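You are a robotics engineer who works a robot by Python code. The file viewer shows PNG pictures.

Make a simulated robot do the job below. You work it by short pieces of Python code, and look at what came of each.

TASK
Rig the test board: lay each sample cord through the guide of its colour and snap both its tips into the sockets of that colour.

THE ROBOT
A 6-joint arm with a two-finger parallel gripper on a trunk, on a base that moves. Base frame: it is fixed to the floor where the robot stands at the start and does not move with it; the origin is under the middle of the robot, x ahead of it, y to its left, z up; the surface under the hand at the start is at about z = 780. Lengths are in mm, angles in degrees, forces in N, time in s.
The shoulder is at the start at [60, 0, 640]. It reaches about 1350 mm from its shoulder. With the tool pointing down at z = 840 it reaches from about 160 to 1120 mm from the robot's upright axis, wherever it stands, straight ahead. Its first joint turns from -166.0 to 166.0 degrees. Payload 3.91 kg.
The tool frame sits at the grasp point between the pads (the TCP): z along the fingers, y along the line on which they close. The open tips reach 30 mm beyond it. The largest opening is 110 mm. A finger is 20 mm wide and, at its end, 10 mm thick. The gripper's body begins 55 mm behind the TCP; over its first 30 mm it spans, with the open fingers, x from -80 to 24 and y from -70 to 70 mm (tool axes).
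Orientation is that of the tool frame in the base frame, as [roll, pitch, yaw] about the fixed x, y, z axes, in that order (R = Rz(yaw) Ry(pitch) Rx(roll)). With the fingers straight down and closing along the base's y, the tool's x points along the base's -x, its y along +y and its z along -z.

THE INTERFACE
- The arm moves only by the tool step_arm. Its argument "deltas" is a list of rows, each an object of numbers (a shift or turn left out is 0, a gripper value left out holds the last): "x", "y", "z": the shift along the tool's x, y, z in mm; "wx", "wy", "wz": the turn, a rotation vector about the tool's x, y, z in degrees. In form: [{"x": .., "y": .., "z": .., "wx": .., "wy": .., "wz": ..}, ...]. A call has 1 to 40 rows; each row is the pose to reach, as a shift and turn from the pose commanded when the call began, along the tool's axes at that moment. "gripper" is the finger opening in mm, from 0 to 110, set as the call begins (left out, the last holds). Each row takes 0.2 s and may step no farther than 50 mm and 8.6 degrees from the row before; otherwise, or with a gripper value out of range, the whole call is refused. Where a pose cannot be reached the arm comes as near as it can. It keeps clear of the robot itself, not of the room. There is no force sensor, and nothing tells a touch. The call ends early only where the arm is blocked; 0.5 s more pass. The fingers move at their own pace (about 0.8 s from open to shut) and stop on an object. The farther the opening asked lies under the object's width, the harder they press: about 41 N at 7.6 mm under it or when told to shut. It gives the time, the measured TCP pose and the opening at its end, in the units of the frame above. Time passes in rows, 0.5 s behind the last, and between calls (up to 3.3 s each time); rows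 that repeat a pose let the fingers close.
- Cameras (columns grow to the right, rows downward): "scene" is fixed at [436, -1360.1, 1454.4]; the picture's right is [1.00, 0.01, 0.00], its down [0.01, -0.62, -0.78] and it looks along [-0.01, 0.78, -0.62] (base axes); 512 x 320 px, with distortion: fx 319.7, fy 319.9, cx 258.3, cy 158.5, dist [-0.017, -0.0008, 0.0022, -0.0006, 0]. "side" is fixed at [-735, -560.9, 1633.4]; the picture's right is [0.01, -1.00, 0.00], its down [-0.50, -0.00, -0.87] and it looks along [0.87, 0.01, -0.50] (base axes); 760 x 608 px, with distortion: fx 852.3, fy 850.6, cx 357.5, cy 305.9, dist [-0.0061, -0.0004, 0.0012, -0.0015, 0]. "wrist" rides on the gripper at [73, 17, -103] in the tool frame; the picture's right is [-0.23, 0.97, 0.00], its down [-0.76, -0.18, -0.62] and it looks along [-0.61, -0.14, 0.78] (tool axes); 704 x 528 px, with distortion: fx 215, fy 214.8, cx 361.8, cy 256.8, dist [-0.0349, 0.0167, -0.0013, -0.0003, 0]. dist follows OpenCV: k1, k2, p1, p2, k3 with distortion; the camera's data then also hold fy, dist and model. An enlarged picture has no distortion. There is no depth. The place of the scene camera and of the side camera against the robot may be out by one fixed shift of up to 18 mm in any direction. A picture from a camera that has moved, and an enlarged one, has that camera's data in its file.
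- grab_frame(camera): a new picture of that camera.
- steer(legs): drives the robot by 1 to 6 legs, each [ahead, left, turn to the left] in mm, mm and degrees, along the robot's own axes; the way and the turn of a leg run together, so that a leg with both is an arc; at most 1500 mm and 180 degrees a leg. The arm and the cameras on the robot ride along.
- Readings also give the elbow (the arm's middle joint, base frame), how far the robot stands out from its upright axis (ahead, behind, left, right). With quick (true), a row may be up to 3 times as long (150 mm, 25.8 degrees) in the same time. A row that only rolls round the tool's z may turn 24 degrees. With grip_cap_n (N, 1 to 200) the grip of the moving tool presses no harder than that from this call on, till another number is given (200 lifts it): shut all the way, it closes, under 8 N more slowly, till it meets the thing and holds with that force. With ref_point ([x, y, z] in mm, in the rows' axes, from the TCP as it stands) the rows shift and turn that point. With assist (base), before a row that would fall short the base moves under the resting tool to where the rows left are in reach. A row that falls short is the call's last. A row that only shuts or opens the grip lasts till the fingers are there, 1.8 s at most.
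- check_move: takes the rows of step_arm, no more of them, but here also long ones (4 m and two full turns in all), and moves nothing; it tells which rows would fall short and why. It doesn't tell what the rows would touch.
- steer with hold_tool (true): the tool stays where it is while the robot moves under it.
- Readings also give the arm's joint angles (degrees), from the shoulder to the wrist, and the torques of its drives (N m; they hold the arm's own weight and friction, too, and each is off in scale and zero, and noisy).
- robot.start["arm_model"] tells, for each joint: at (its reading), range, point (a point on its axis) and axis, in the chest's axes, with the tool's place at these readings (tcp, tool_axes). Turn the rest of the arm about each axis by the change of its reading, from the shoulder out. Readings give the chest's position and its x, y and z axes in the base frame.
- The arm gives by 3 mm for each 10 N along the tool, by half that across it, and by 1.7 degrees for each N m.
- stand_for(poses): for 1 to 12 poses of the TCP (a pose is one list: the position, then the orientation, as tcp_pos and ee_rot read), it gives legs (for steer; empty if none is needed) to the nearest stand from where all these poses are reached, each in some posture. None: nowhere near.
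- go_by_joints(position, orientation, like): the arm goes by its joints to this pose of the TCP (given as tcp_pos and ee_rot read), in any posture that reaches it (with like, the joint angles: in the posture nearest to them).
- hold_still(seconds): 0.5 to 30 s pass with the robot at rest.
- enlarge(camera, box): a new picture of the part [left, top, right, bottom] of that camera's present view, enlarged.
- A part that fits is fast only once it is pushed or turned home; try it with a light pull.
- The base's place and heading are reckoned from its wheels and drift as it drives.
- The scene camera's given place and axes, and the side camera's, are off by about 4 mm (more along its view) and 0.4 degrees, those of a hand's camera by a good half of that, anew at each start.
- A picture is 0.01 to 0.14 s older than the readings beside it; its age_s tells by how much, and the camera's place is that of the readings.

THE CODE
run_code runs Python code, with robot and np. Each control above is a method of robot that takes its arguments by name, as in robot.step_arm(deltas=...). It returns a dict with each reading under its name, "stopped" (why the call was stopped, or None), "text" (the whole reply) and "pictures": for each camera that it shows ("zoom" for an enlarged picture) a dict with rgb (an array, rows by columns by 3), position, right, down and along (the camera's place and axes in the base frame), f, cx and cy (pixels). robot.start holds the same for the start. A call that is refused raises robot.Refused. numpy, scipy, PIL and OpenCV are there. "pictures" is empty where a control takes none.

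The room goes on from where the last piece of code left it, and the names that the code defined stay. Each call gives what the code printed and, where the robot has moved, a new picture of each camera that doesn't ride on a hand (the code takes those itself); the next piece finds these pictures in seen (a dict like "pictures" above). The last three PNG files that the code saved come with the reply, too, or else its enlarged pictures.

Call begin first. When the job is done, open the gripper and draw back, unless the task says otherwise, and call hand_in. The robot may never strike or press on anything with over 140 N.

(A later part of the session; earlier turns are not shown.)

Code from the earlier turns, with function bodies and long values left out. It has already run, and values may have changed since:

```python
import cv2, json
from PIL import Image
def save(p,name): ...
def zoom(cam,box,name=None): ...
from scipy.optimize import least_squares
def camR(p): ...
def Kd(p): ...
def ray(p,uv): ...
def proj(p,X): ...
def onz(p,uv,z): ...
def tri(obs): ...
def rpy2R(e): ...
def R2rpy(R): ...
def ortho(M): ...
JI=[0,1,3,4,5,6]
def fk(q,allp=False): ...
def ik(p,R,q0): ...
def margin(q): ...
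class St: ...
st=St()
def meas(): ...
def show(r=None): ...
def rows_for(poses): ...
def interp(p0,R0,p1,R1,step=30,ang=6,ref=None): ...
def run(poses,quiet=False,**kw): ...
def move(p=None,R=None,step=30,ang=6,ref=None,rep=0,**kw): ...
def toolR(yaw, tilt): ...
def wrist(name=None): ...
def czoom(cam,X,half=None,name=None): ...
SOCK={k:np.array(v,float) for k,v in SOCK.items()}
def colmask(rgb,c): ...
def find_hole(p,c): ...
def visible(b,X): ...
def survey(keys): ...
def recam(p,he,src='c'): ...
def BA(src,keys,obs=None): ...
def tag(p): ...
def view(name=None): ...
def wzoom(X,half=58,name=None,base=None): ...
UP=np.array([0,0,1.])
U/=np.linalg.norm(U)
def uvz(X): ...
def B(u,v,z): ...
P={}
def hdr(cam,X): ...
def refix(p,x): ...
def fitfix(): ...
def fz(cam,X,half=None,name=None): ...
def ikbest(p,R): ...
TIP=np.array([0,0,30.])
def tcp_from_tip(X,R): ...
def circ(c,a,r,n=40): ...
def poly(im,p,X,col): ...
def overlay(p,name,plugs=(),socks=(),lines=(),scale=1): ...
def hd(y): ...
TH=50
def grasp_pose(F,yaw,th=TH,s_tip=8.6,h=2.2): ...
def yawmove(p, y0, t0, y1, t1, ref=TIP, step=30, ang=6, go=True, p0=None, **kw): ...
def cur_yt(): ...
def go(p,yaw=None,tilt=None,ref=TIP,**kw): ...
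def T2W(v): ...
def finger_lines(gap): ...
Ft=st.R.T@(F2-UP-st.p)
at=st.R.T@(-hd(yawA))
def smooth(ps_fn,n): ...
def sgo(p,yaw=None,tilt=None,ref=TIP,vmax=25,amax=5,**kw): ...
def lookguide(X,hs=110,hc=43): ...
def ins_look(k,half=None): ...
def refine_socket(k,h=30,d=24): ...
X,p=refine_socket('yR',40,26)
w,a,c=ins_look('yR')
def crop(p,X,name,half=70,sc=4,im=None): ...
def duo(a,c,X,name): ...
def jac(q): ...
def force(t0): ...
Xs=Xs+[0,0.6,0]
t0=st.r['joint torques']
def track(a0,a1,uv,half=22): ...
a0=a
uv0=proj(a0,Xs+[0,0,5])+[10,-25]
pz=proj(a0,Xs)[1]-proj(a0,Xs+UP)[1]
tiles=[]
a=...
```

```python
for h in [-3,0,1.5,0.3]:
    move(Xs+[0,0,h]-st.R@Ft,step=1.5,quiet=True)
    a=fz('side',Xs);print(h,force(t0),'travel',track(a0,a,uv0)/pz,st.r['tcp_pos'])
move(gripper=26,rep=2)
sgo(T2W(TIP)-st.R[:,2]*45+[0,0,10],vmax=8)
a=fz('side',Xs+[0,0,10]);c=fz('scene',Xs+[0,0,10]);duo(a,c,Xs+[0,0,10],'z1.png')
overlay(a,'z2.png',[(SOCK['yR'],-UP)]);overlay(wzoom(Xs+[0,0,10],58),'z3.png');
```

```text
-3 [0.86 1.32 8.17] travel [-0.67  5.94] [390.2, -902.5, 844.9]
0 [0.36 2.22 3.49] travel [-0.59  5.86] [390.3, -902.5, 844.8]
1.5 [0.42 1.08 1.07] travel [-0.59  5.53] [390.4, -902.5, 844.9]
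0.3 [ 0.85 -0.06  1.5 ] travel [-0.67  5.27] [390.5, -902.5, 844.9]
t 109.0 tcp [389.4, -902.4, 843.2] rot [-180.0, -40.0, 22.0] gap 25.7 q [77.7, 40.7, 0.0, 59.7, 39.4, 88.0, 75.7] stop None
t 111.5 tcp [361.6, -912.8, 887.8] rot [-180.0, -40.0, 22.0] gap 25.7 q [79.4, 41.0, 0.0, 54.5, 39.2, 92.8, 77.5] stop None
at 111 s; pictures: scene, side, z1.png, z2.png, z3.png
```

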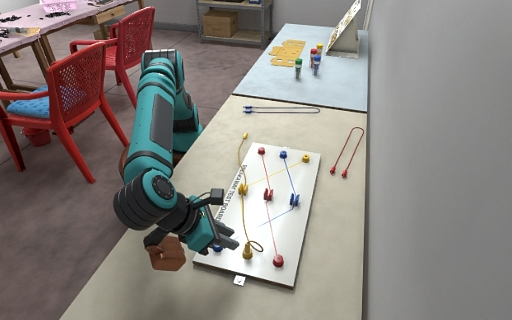

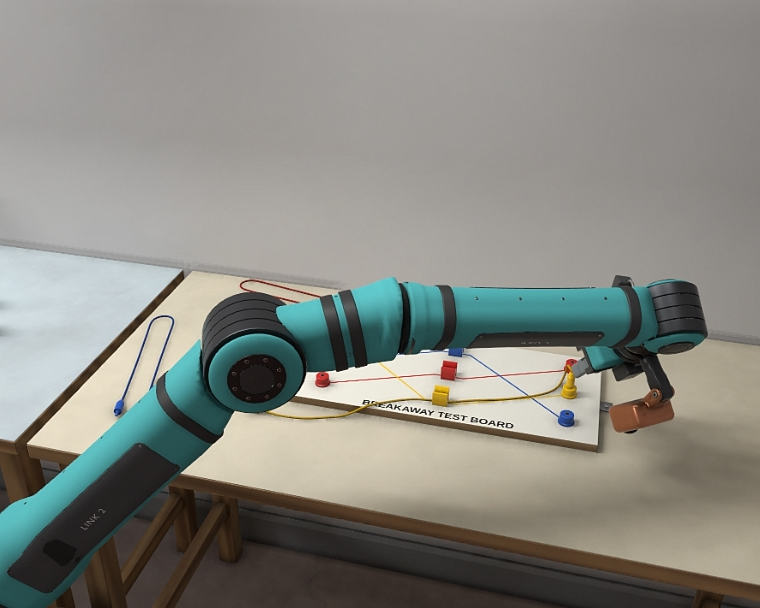

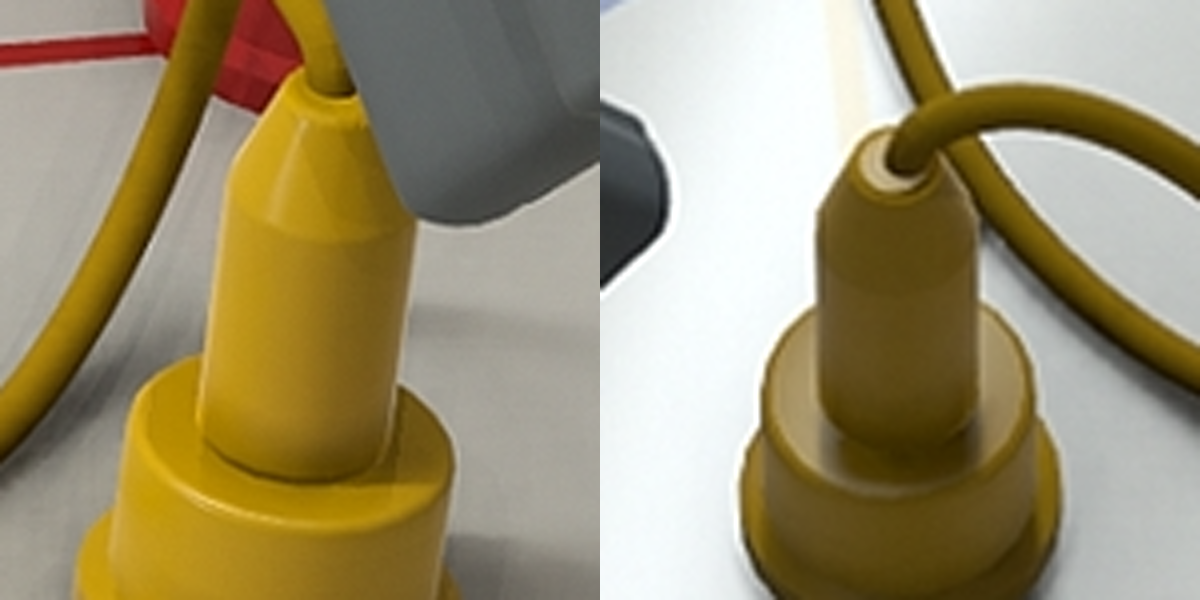

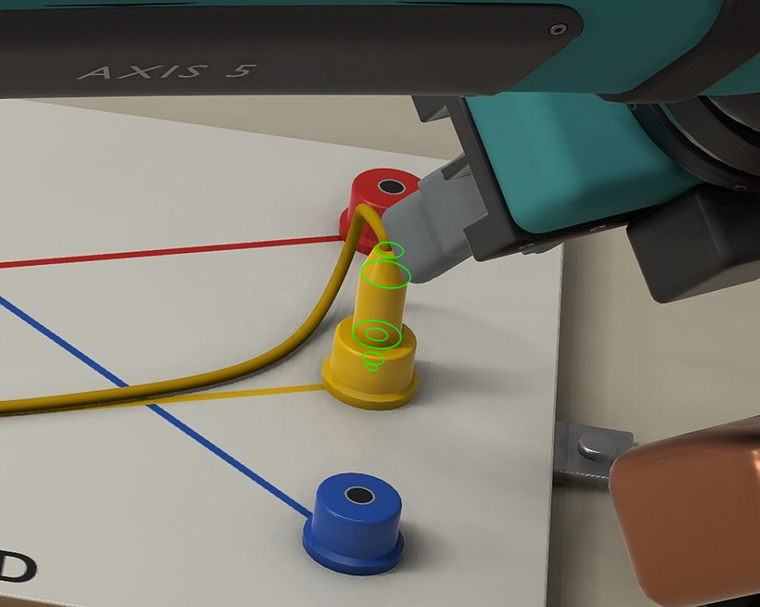

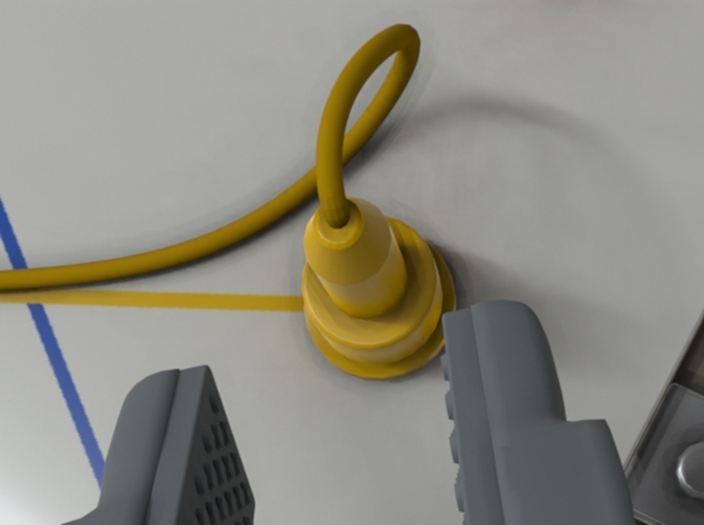

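```python
sgo(T2W(TIP)+[0,0,100],30,20)
sgo(B(100,-150,950),160,0,vmax=35,amax=7)
sgo(B(290,-163,860),254,5,vmax=35,amax=7,gripper=40)
b=view('w.png');Yt=wzoom(P['f_face']-U*10,58,None,b);aY=P['f_tip']-P['f_back'];aY[2]=0;aY/=np.linalg.norm(aY)
overlay(Yt,'z1.png',[(P['f_face'],aY)]);print(np.degrees(np.arctan2(-aY[1],-aY[0]))%360)
```

```text
t 113.2 tcp [372.7, -910.3, 993.3] rot [-180.0, -20.0, 29.9] gap 25.7 q [75.1, 44.2, 0.0, 33.8, 20.1, 106.2, 79.8] stop None
t 119.5 tcp [343.6, -565.6, 980.5] rot [-179.9, 0.0, 160.1] gap 25.7 q [63.4, 3.5, 0.0, 95.7, -0.1, 80.8, -43.5] stop None
t 124.2 tcp [382.0, -375.6, 890.3] rot [179.9, -4.9, -106.2] gap 40.7 q [47.8, -9.1, 0.0, 118.3, -4.5, 68.2, -120.0] stop None
253.96201792727322
at 124 s; pictures: scene, side, w.png, z1.png
```

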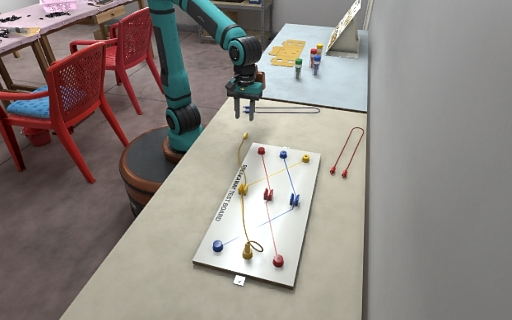

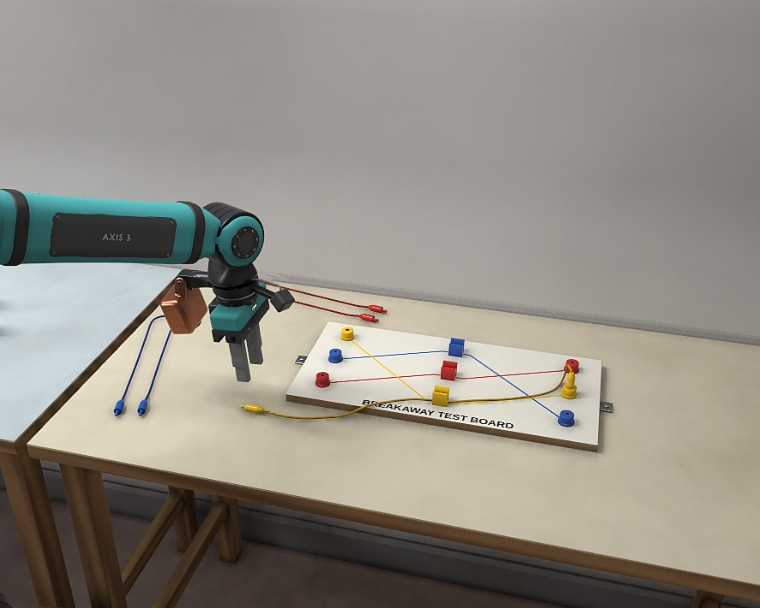

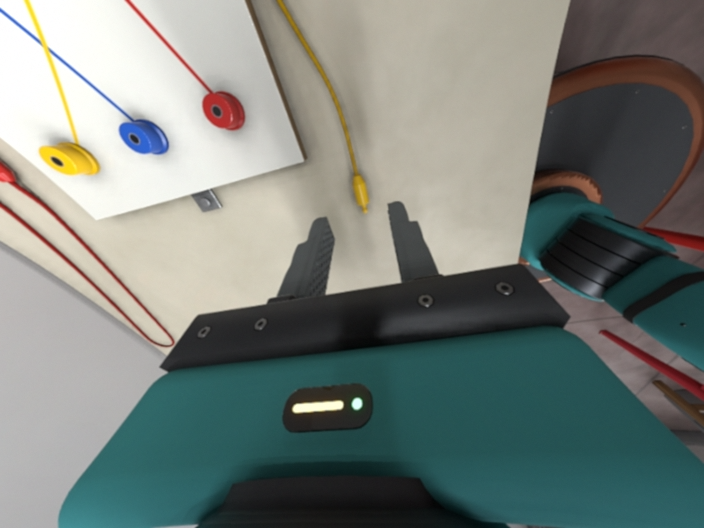

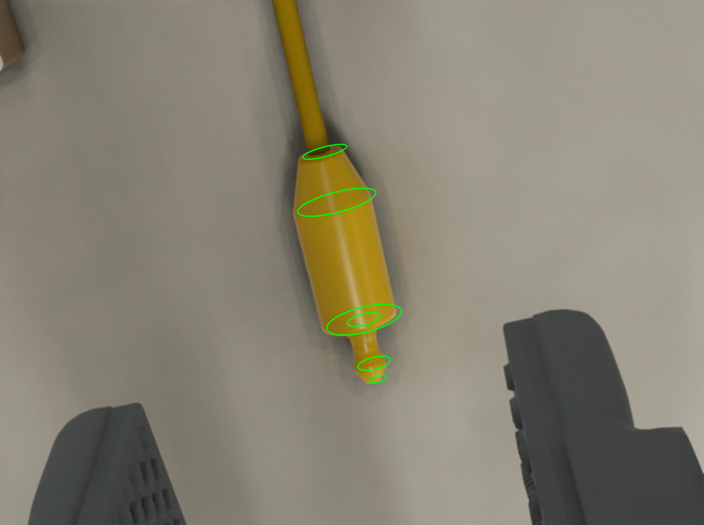

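```python
from scipy import ndimage as ndi
def sdf(p,c):
    m=colmask(p['rgb'],c);m=ndi.binary_fill_holes(m)
    return ndi.distance_transform_edt(~m)-ndi.distance_transform_edt(m)+np.where(m,0.5,-0.5)
def hullpts(p,F,a,prof,n=80):
    uv=proj(p,np.vstack([circ(F+a*s_,a,r_,60) for s_,r_ in prof])).astype(np.float32)
    h=cv2.convexHull(uv)[:,0].astype(float);h=np.vstack([h,h[:1]]);return h
def fit_plug(views,F,a,c,free='xyy',iters=4):
    # free: xyy = x,y,yaw ; xyzy adds z
    F=np.array(F,float);yaw=np.degrees(np.arctan2(a[1],a[0]));S=[sdf(p,c) for p in views]
    for it in range(iters):
        a=hd(yaw);loc=[]
        for p in views:
            e2=np.cross(UP,a);t=np.linspace(0,2*np.pi,120,endpoint=False)
            st_=[(0,6.5)]+[(-s_,6.5) for s_ in np.arange(1,20.1,1)]+[(-20-s_,6.5-s_*2.9/8) for s_ in np.arange(1,8.1,1)]
            L=np.vstack([np.c_[np.full(120,s_),r_*np.cos(t),r_*np.sin(t)] for s_,r_ in st_])
            uv=proj(p,F+L@np.array([a,e2,UP]));h=cv2.convexHull(uv.astype(np.float32))
            d=np.array([cv2.pointPolygonTest(h,(float(x),float(y)),True) for x,y in uv]);loc.append(L[d<0.15])
        def f(x):
            aa=hd(x[3]);M=np.array([aa,np.cross(UP,aa),UP]);r=[]
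            for p,L,s_ in zip(views,loc,S):
                uv=proj(p,x[:3]+L@M);sc_=np.linalg.norm(F-p['position'])/p['f']
                r+=list(ndi.map_coordinates(s_,[uv[:,1],uv[:,0]],order=1,mode='nearest')*sc_)
            return np.r_[r,(x[2]-z0)*(0.2 if 'z' in free else 50)]
        if it==0: z0=F[2]
        s=least_squares(f,np.r_[F,yaw],loss='cauchy' if it else 'soft_l1',f_scale=0.4,diff_step=None,x_scale=[1,1,1,3],jac='3-point');F=s.x[:3];yaw=s.x[3]
    return F,hd(yaw),np.median(np.abs(s.fun))
def headingof(a): return np.degrees(np.arctan2(a[1],a[0]))
def cordyaw(a):
    y=headingof(-a);return y+360 if y<-45 else y
F,a_,e=fit_plug([Yt],P['f_face']*[1,1,0]+[0,0,786.7],aY,'y');print(F,cordyaw(a_),e)
def hover(F,a_,top,c,h=30):
    yw=cordyaw(a_);gp,gR=grasp_pose(F,yw)
    sgo(gp+gR@TIP+[0,0,max(h,60)],yw,-TH,gripper=28,quiet=True)
    sgo(gp+gR@TIP+[0,0,h],vmax=10)
    p=wzoom(F-a_*12,58);F2,a2,e=fit_plug([top,p],F,a_,c,'xyzy');print('refit',F2,F2-F,cordyaw(a2),e)
    overlay(p,'z1.png',[(F2,a2)]);overlay(top,'z2.png',[(F2,a2)]);return F2,a2
F,a_=hover(F,a_,Yt,'y')
fz('side',F+[-20,-70,30],110,'z3.png');
```

```text
[ 388.12 -368.37  786.7 ] 254.03201623868722 0.16258139391495308
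t 129.4 tcp [376.8, -397.4, 839.0] rot [-179.8, 50.3, -105.8] gap 28.5 q [63.6, 7.2, 0.0, 114.7, 31.6, 98.1, -144.9] stop None
refit [ 388.84 -368.17  784.89] [ 0.72  0.21 -1.81] 253.24020419841997 0.40495019710109337
at 129 s; pictures: scene, side, z1.png, z2.png, z3.png
```

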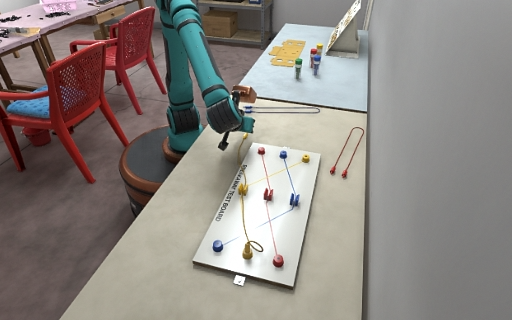

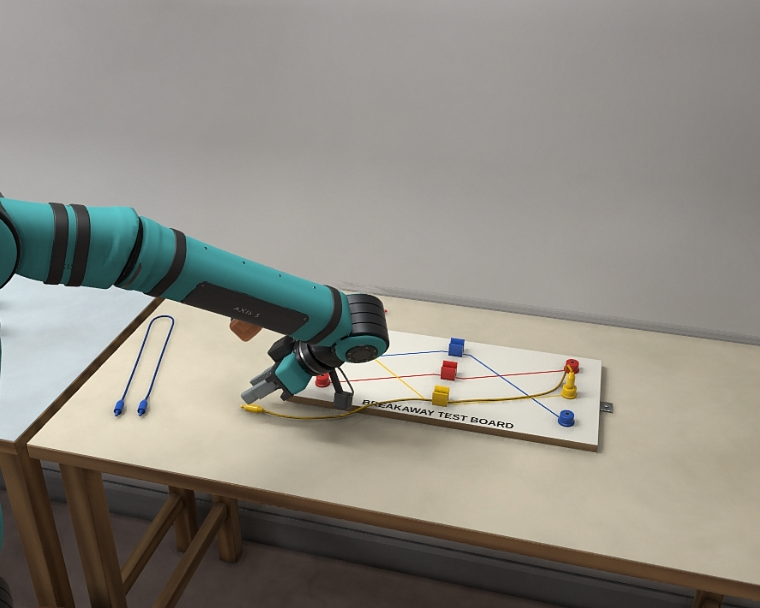

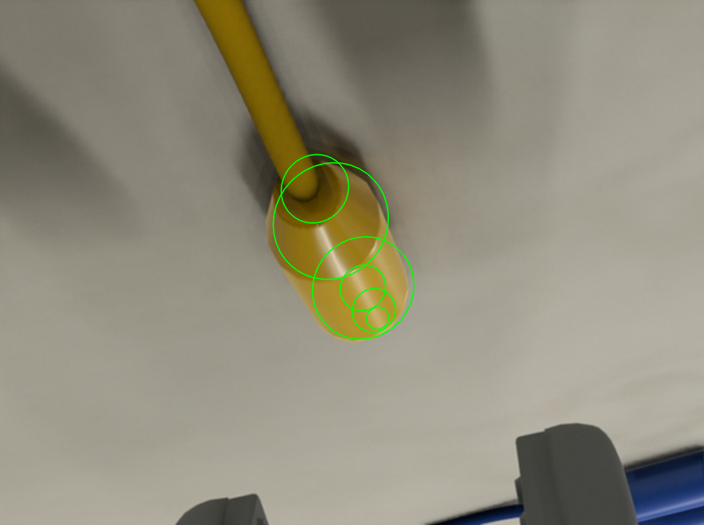

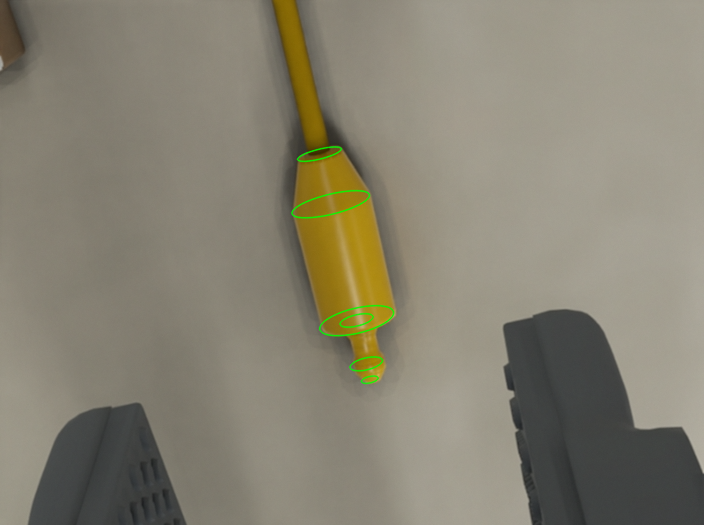

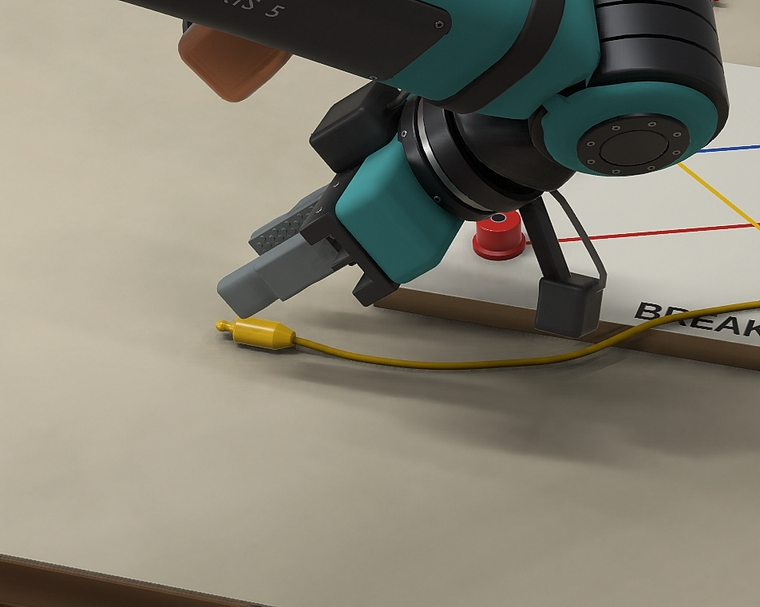

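```python
def grasp(F,a_):
    global Ft,at
    yw=cordyaw(a_);gp,gR=grasp_pose(F,yw)
    move(gp+[0,0,6],gR,step=8,quiet=True);t0=st.r['joint torques'];move(gp,gR,step=3,quiet=True);print('force',force(t0))
    overlay(wzoom(T2W([0,0,22]),58),'z1.png',[(F,a_)],lines=finger_lines(28.3))
    move(gripper=0,rep=4)
    Ft=st.R.T@(F-st.p);at=st.R.T@a_
    sgo(T2W(TIP)+[0,0,35]-a_*10,vmax=8)
    overlay(wzoom(T2W([0,0,22]),58),'z2.png',[(T2W(Ft),st.R@at)])
    overlay(fz('side',T2W([0,0,22])),'z3.png',[(T2W(Ft),st.R@at)])
F[2]=785.4;F=F-st.R[:,1]*0.6
grasp(F,a_)
```

```text
force [-3.23  0.02  1.79]
t 134.0 tcp [377.9, -396.8, 806.4] rot [180.0, 50.0, -106.9] gap 11.4 q [63.7, 8.7, 0.0, 116.5, 31.8, 94.7, -145.9] stop None
t 136.2 tcp [374.7, -407.0, 842.5] rot [180.0, 50.0, -107.0] gap 11.4 q [64.3, 7.7, 0.0, 113.6, 31.6, 98.4, -144.3] stop None
at 136 s; pictures: scene, side, z1.png, z2.png, z3.png
```

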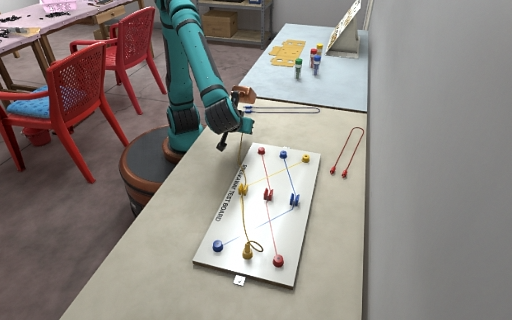

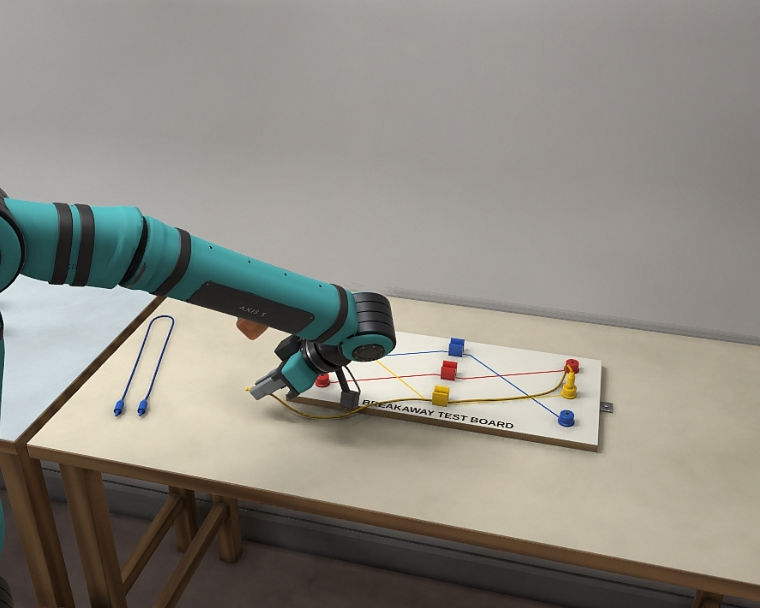

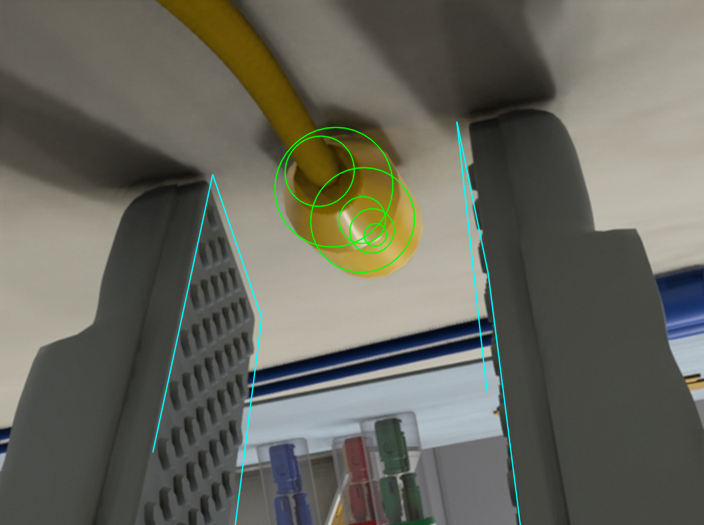

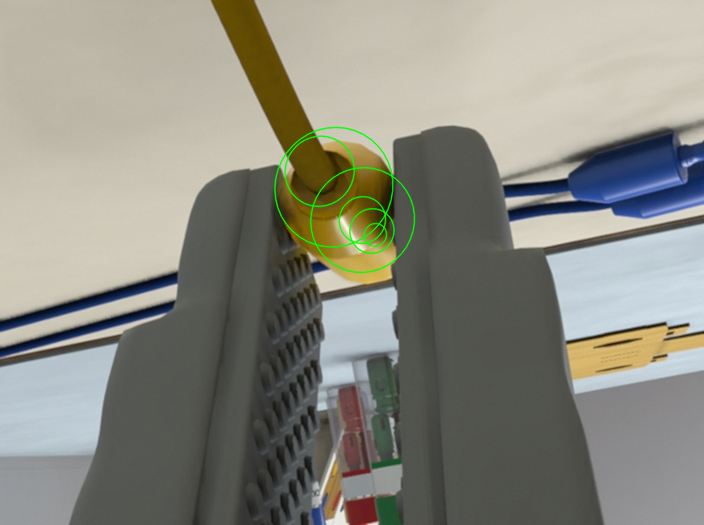

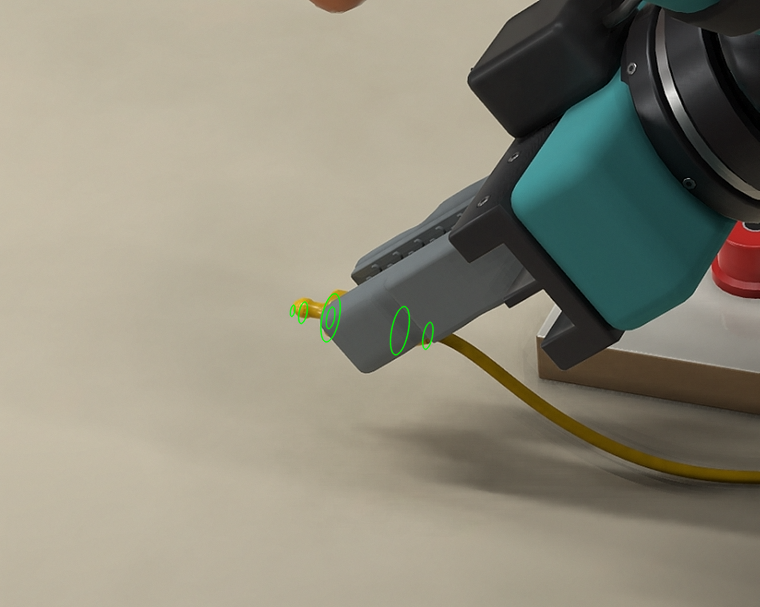

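```python
UPT=np.array([-np.sin(np.radians(TH)),0,-np.cos(np.radians(TH))])
Ft=Ft+1.2*UPT
sgo(B(255,-130,872),254,-25,ref=Ft,vmax=12)
sgo(B(235,-40,878),252,10,ref=Ft,vmax=12)
sgo(B(215,45,868),250,34,ref=Ft,vmax=12)
a=fz('side',B(80,-10,820),130,'z1.png');a=fz('scene',B(80,-10,820),60,'z2.png')
```

```text
t 138.6 tcp [396.8, -440.9, 904.6] rot [-179.9, 24.7, -106.1] gap 11.4 q [59.2, 2.8, 0.0, 106.5, 17.9, 88.1, -136.5] stop None
t 141.8 tcp [487.3, -463.6, 916.3] rot [-179.8, -10.0, -108.1] gap 11.4 q [44.5, 2.3, 0.0, 104.0, -9.5, 69.1, -113.4] stop None
t 144.5 tcp [567.2, -489.7, 901.7] rot [-179.9, -34.1, -109.9] gap 11.4 q [34.9, 8.4, 0.0, 101.7, -36.7, 64.8, -90.4] stop None
at 145 s; pictures: scene, side, z1.png, z2.png
```

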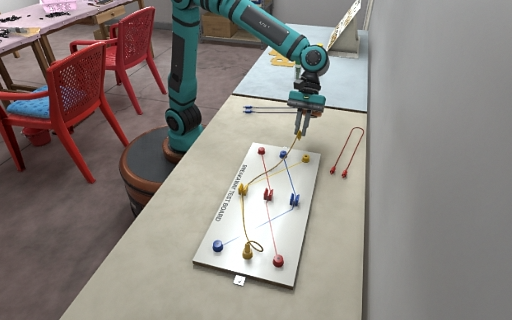

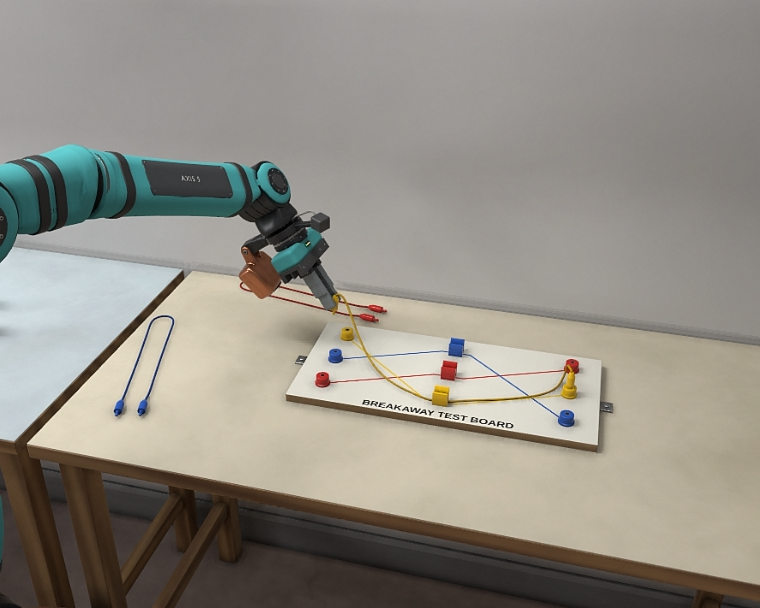

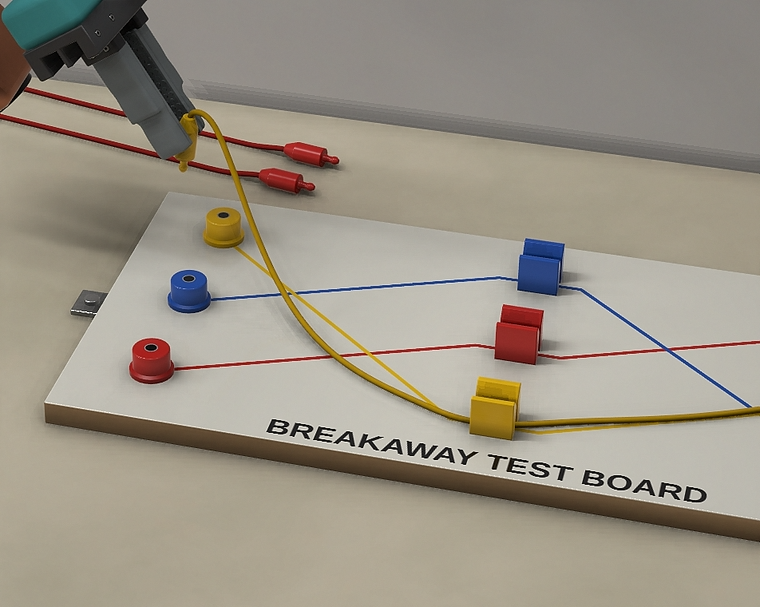

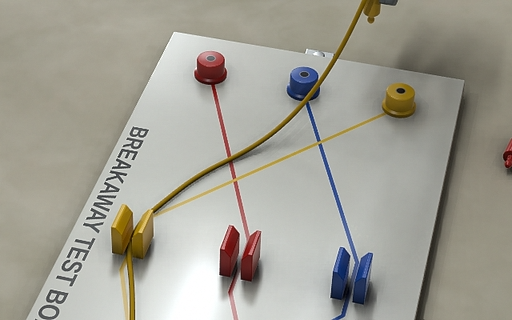

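```python
sgo(B(222,58,845),250,40,ref=Ft,vmax=10)
k='yL';p=wzoom(SOCK[k],58);e=find_hole(p,k[0]);print(e)
Xs=onz(p,e[0],SOCK[k][2]);print(Xs-SOCK[k])
overlay(p,'z5.png',[(T2W(Ft),st.R@at)],[Xs])
sgo(Xs+[0,0,25],ref=Ft,vmax=8,quiet=True)
sgo(Xs+[0,0,14],ref=Ft,vmax=5)
def align_look(k):
    X=SOCK[k];pl=[(T2W(Ft),st.R@at)];a=fz('side',X+[0,0,10]);c=fz('scene',X+[0,0,10])
    def big(p,half,sc):
        uv=proj(p,X+[0,0,10]);x0=int(uv[0]-half);y0=int(uv[1]-half)
        q=dict(p);q['rgb']=cv2.resize(p['rgb'][y0:y0+2*half,x0:x0+2*half],None,fx=sc,fy=sc,interpolation=cv2.INTER_CUBIC)
        q['f']=p['f']*sc;q['cx']=(p['cx']-x0+.5)*sc-.5;q['cy']=(p['cy']-y0+.5)*sc-.5;return q
    A=big(a,75,4);C=big(c,50,6)
    for q in (A,C): print('pred hole',proj(q,X),'axis point at ball height',proj(q,X*[1,1,0]+[0,0,T2W(Ft+8*at)[2]]),'px/mm',q['f']/np.linalg.norm(X-q['position']))
    Image.fromarray(np.hstack([overlay(q,None,lines=[[X,X+[0,0,40]]]) for q in (A,C)])).save('z4.png')
    return A,C
A,C=align_look(k)
```

```text
t 146.0 tcp [583.6, -483.9, 877.2] rot [179.9, -40.0, -109.9] gap 11.4 q [32.3, 10.1, 0.0, 103.6, -44.2, 64.1, -83.0] stop None
None
Traceback (most recent call last):
  File "code33", line 3, in <module>
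    Xs=onz(p,e[0],SOCK[k][2]);print(Xs-SOCK[k])
             ~^^^
TypeError: 'NoneType' object is not subscriptable
at 146 s; pictures: scene, side, 241_zoom.png
```

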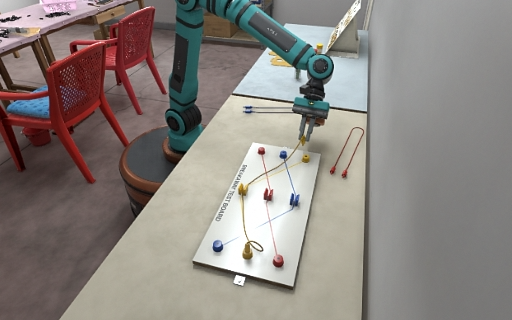

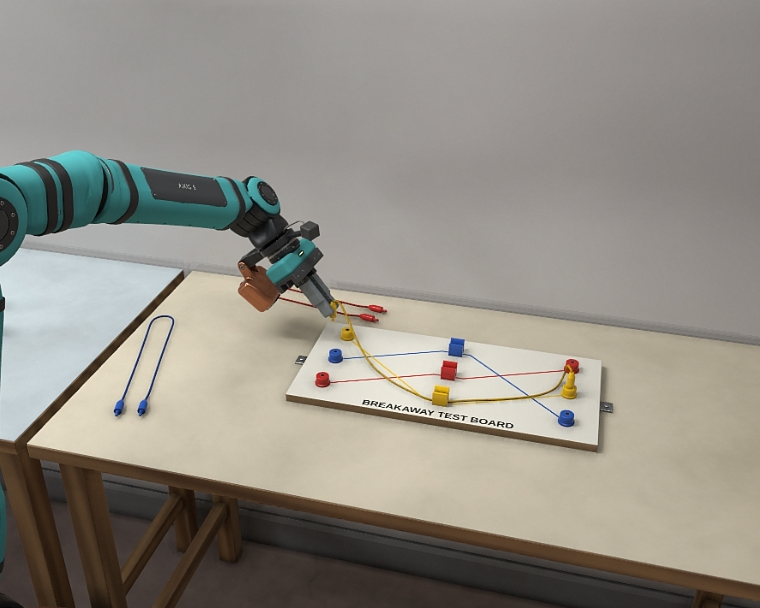

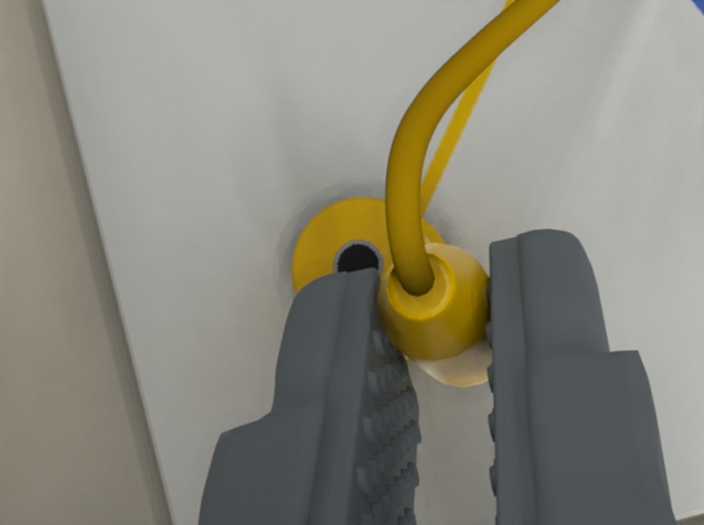

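```python
Xs=onz(p,(358,264),SOCK[k][2]);print(Xs-SOCK[k])
sgo(Xs+[0,0,25],ref=Ft,vmax=8,quiet=True)
sgo(Xs+[0,0,14],ref=Ft,vmax=5)
def align_look(k):
    X=SOCK[k];pl=[(T2W(Ft),st.R@at)];a=fz('side',X+[0,0,10]);c=fz('scene',X+[0,0,10])
    def big(p,half,sc):
        uv=proj(p,X+[0,0,10]);x0=int(uv[0]-half);y0=int(uv[1]-half)
        q=dict(p);q['rgb']=cv2.resize(p['rgb'][y0:y0+2*half,x0:x0+2*half],None,fx=sc,fy=sc,interpolation=cv2.INTER_CUBIC)
        q['f']=p['f']*sc;q['cx']=(p['cx']-x0+.5)*sc-.5;q['cy']=(p['cy']-y0+.5)*sc-.5;return q
    A=big(a,75,4);C=big(c,50,6)
    for q in (A,C): print('pred hole',proj(q,X),'axis point at ball height',proj(q,X*[1,1,0]+[0,0,T2W(Ft+8*at)[2]]),'px/mm',q['f']/np.linalg.norm(X-q['position']))
    Image.fromarray(np.hstack([overlay(q,None,lines=[[X,X+[0,0,40]]]) for q in (A,C)])).save('z4.png')
    return A,C
A,C=align_look(k)
```

```text
[-0.9   0.48  0.  ]
t 148.7 tcp [593.5, -508.9, 856.0] rot [179.9, -40.2, -109.9] gap 11.4 q [33.6, 12.8, 0.0, 102.4, -45.0, 62.2, -82.7] stop None
pred hole [304.95 416.2 ] axis point at ball height [304.39 349.24] px/mm 13.089635251320185
pred hole [294.38 393.26] axis point at ball height [300.81 340.58] px/mm 10.957934453537264
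at 149 s; pictures: scene, side, z4.png
```

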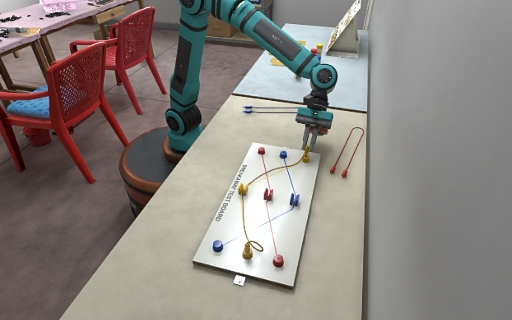

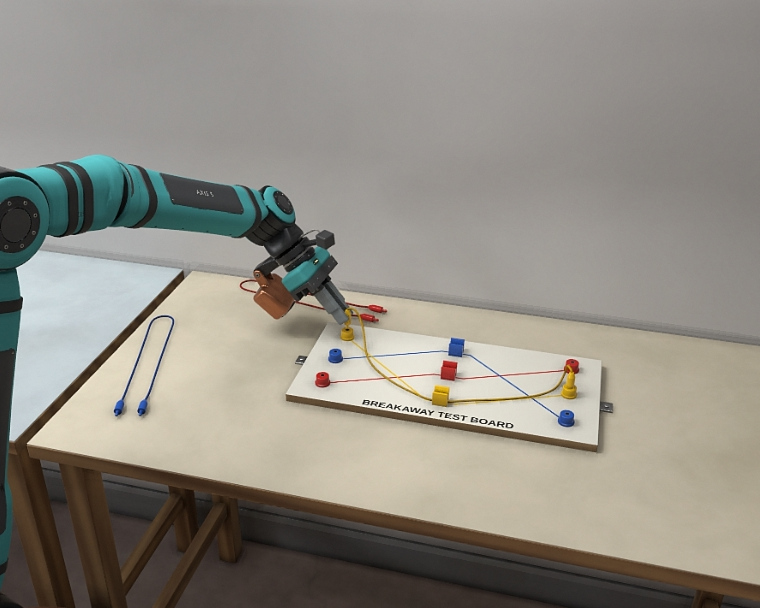

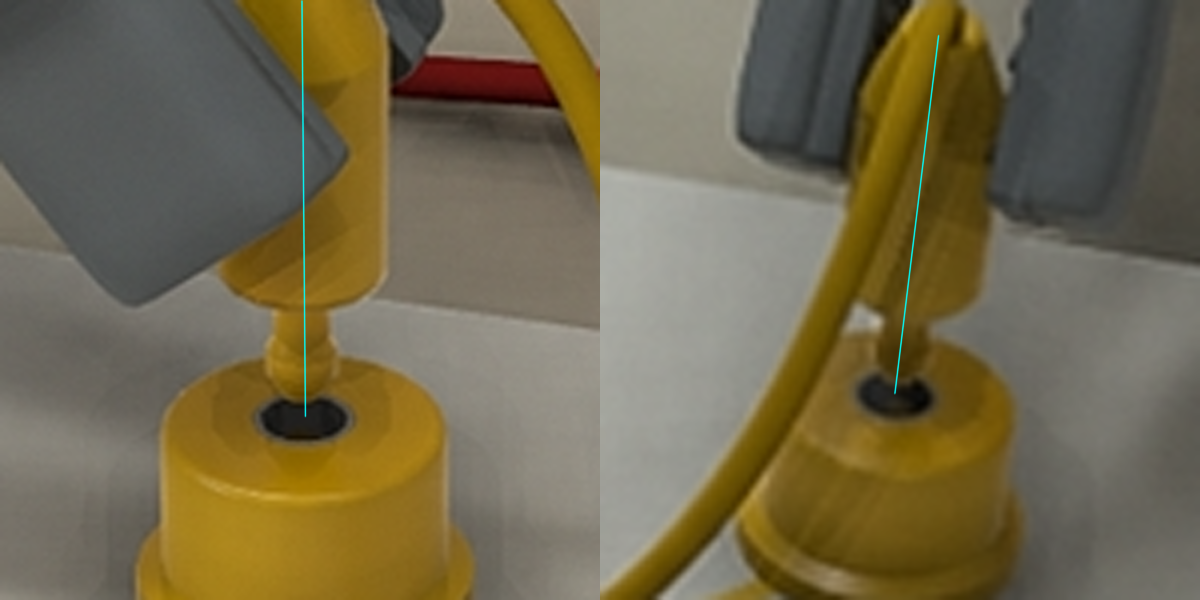

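```python
def push(Xs,hs,uvoff,cam='side',name='z1.png',half=18):
    global t0,a0,uv0,pz,h0
    t0=st.r['joint torques'];a0=fz(cam,Xs);uv0=proj(a0,Xs+[0,0,5])+uvoff;pz=proj(a0,Xs)[1]-proj(a0,Xs+UP)[1];h0=T2W(Ft)[2]-Xs[2]
    more(Xs,hs,cam,name,half)
def more(Xs,hs,cam='side',name='z1.png',half=18):
    tiles=[]
    for h in hs:
        move(Xs+[0,0,h]-st.R@Ft,step=1.5,quiet=True)
        a=fz(cam,Xs);tiles.append(crop(a,Xs+[0,0,8],None,70 if cam=='side' else 50,2 if cam=='side' else 3));tr=track(a0,a,uv0,half)/pz
        print('cmd',h,'seen',round(h0-tr[1],2),'side',round(tr[0],2),'F',force(t0),st.r['tcp_pos'],st.r['stopped'])
    while len(tiles)%4: tiles.append(tiles[0]*0)
    Image.fromarray(np.vstack([np.hstack(tiles[i:i+4]) for i in range(0,len(tiles),4)])).save(name)
push(Xs,[10,7,4.5,3,1.5,0,-1.5],[-20,-30])
```

```text
cmd 10 seen 10.23 side 0.18 F [ 0.57 -0.55  0.93] [594.2, -509.1, 853.9] None
cmd 7 seen 8.34 side 0.36 F [ 0.31 -1.42  3.83] [593.3, -508.6, 850.3] None
cmd 4.5 seen 0.08 side -5.93 F [ 3.55 -1.88  4.04] [593.2, -509.3, 848.8] None
cmd 3 seen 0.62 side -5.75 F [ 0.73 -2.46  6.94] [595.1, -509.4, 848.4] None
cmd 1.5 seen 0.35 side -6.02 F [ 3.29 -3.    8.83] [594.8, -509.1, 848.1] None
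cmd 0 seen -0.01 side -5.93 F [ 0.63 -2.6  10.1 ] [593.6, -509.7, 846.9] None
cmd -1.5 seen -1.45 side -4.94 F [ 0.46 -2.31  7.68] [593.9, -508.9, 844.1] None
at 153 s; pictures: scene, side, z1.png
```

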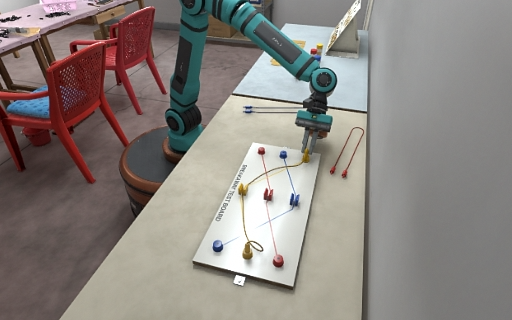

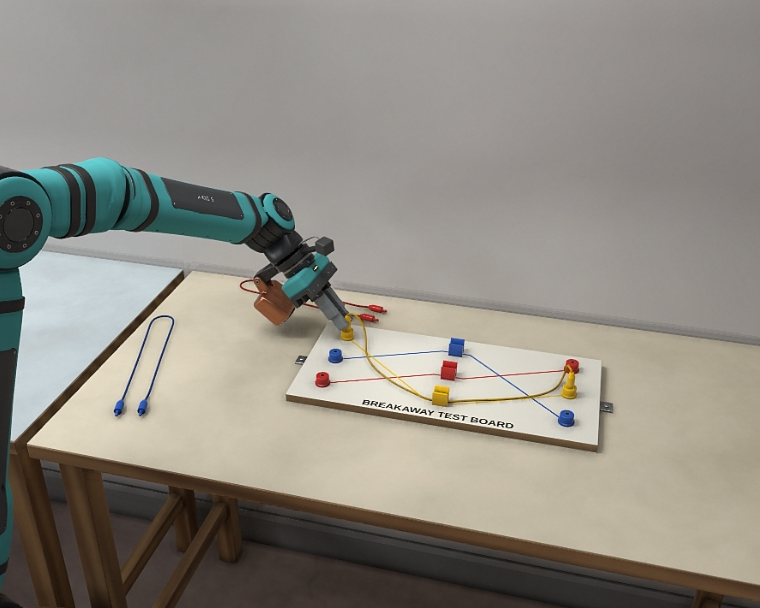

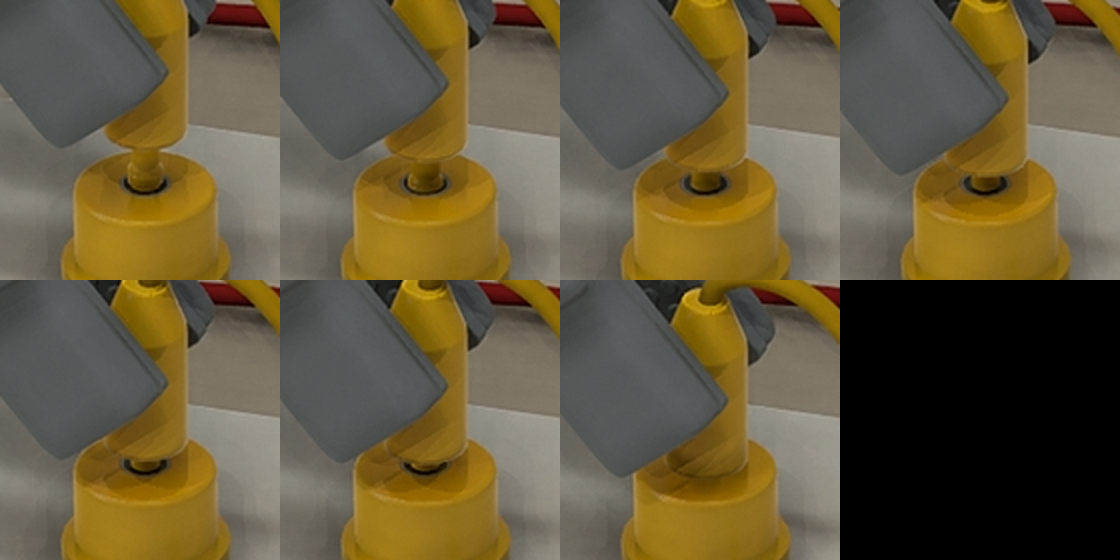

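```python
a0=fz('side',Xs);uv0=proj(a0,Xs+[0,0,8])+[8,-12];h0=0
more(Xs,[-3,-4.5,-6,-1,2,3,0.5],half=14)
```

```text
cmd -3 seen -1.44 side 0.0 F [ 0.42 -3.69  8.81] [594.4, -509.0, 843.0] None
cmd -4.5 seen -1.44 side -0.09 F [ 0.4  -3.22 10.98] [594.4, -508.9, 843.0] None
cmd -6 seen -1.53 side -0.09 F [ 0.   -3.8  16.13] [594.4, -508.8, 842.9] None
cmd -1 seen -1.44 side -0.09 F [ 0.22 -2.53  5.52] [594.4, -508.9, 843.0] None
cmd 2 seen -1.44 side 0.0 F [ 0.61 -3.83 -1.48] [594.4, -509.0, 843.1] None
cmd 3 seen -1.53 side 0.09 F [ 0.79 -3.78 -4.07] [594.3, -509.1, 843.2] None
cmd 0.5 seen -1.53 side 0.09 F [ 0.86 -4.7  -0.31] [594.3, -509.1, 843.2] None
at 157 s; pictures: scene, side, z1.png
```

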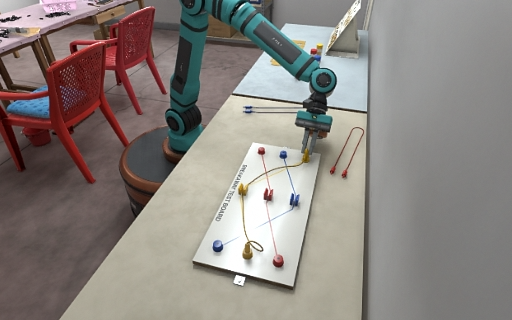

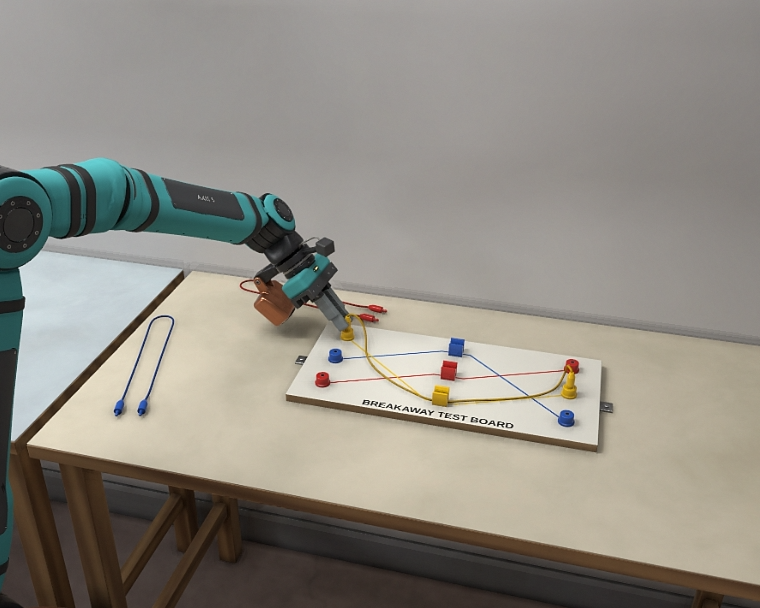

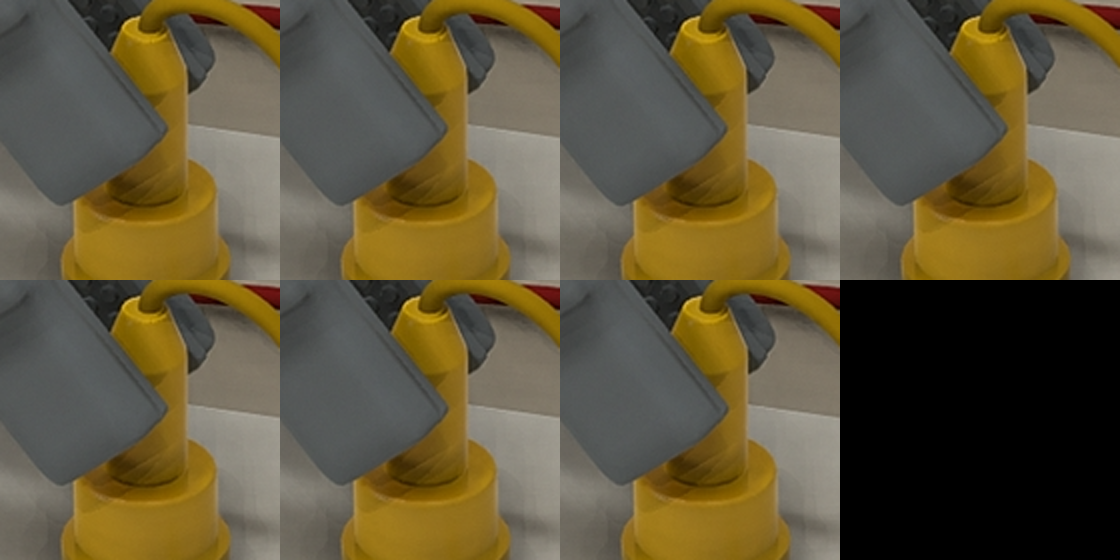

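```python
def release(k):
    move(gripper=26,rep=2,quiet=True)
    sgo(T2W(TIP)-st.R[:,2]*45+[0,0,10],vmax=8,quiet=True)
    sgo(T2W(TIP)+[0,0,70],vmax=15)
    X=SOCK[k];a=fz('side',X+[0,0,10]);c=fz('scene',X+[0,0,10]);duo(a,c,X+[0,0,12],'z1.png')
release('yL')
sgo(B(230,110,930),160,5,vmax=30,amax=7,quiet=True)
sgo(B(200,150,880),85,0,vmax=30,amax=7,gripper=50)
b=view('w.png');Rt=wzoom(B(185,180,787),58,'z2.png',b)
```

```text
t 162.1 tcp [603.5, -481.2, 958.2] rot [-180.0, -39.8, -110.1] gap 26.6 q [31.3, 9.6, 0.0, 95.5, -41.5, 71.2, -88.5] stop None
t 170.8 tcp [659.9, -545.9, 911.1] rot [-179.8, -0.2, 85.0] gap 50.5 q [42.4, 21.6, 0.0, 78.9, 0.0, 79.4, 52.6] stop None
at 171 s; pictures: scene, side, z1.png, w.png, z2.png
```

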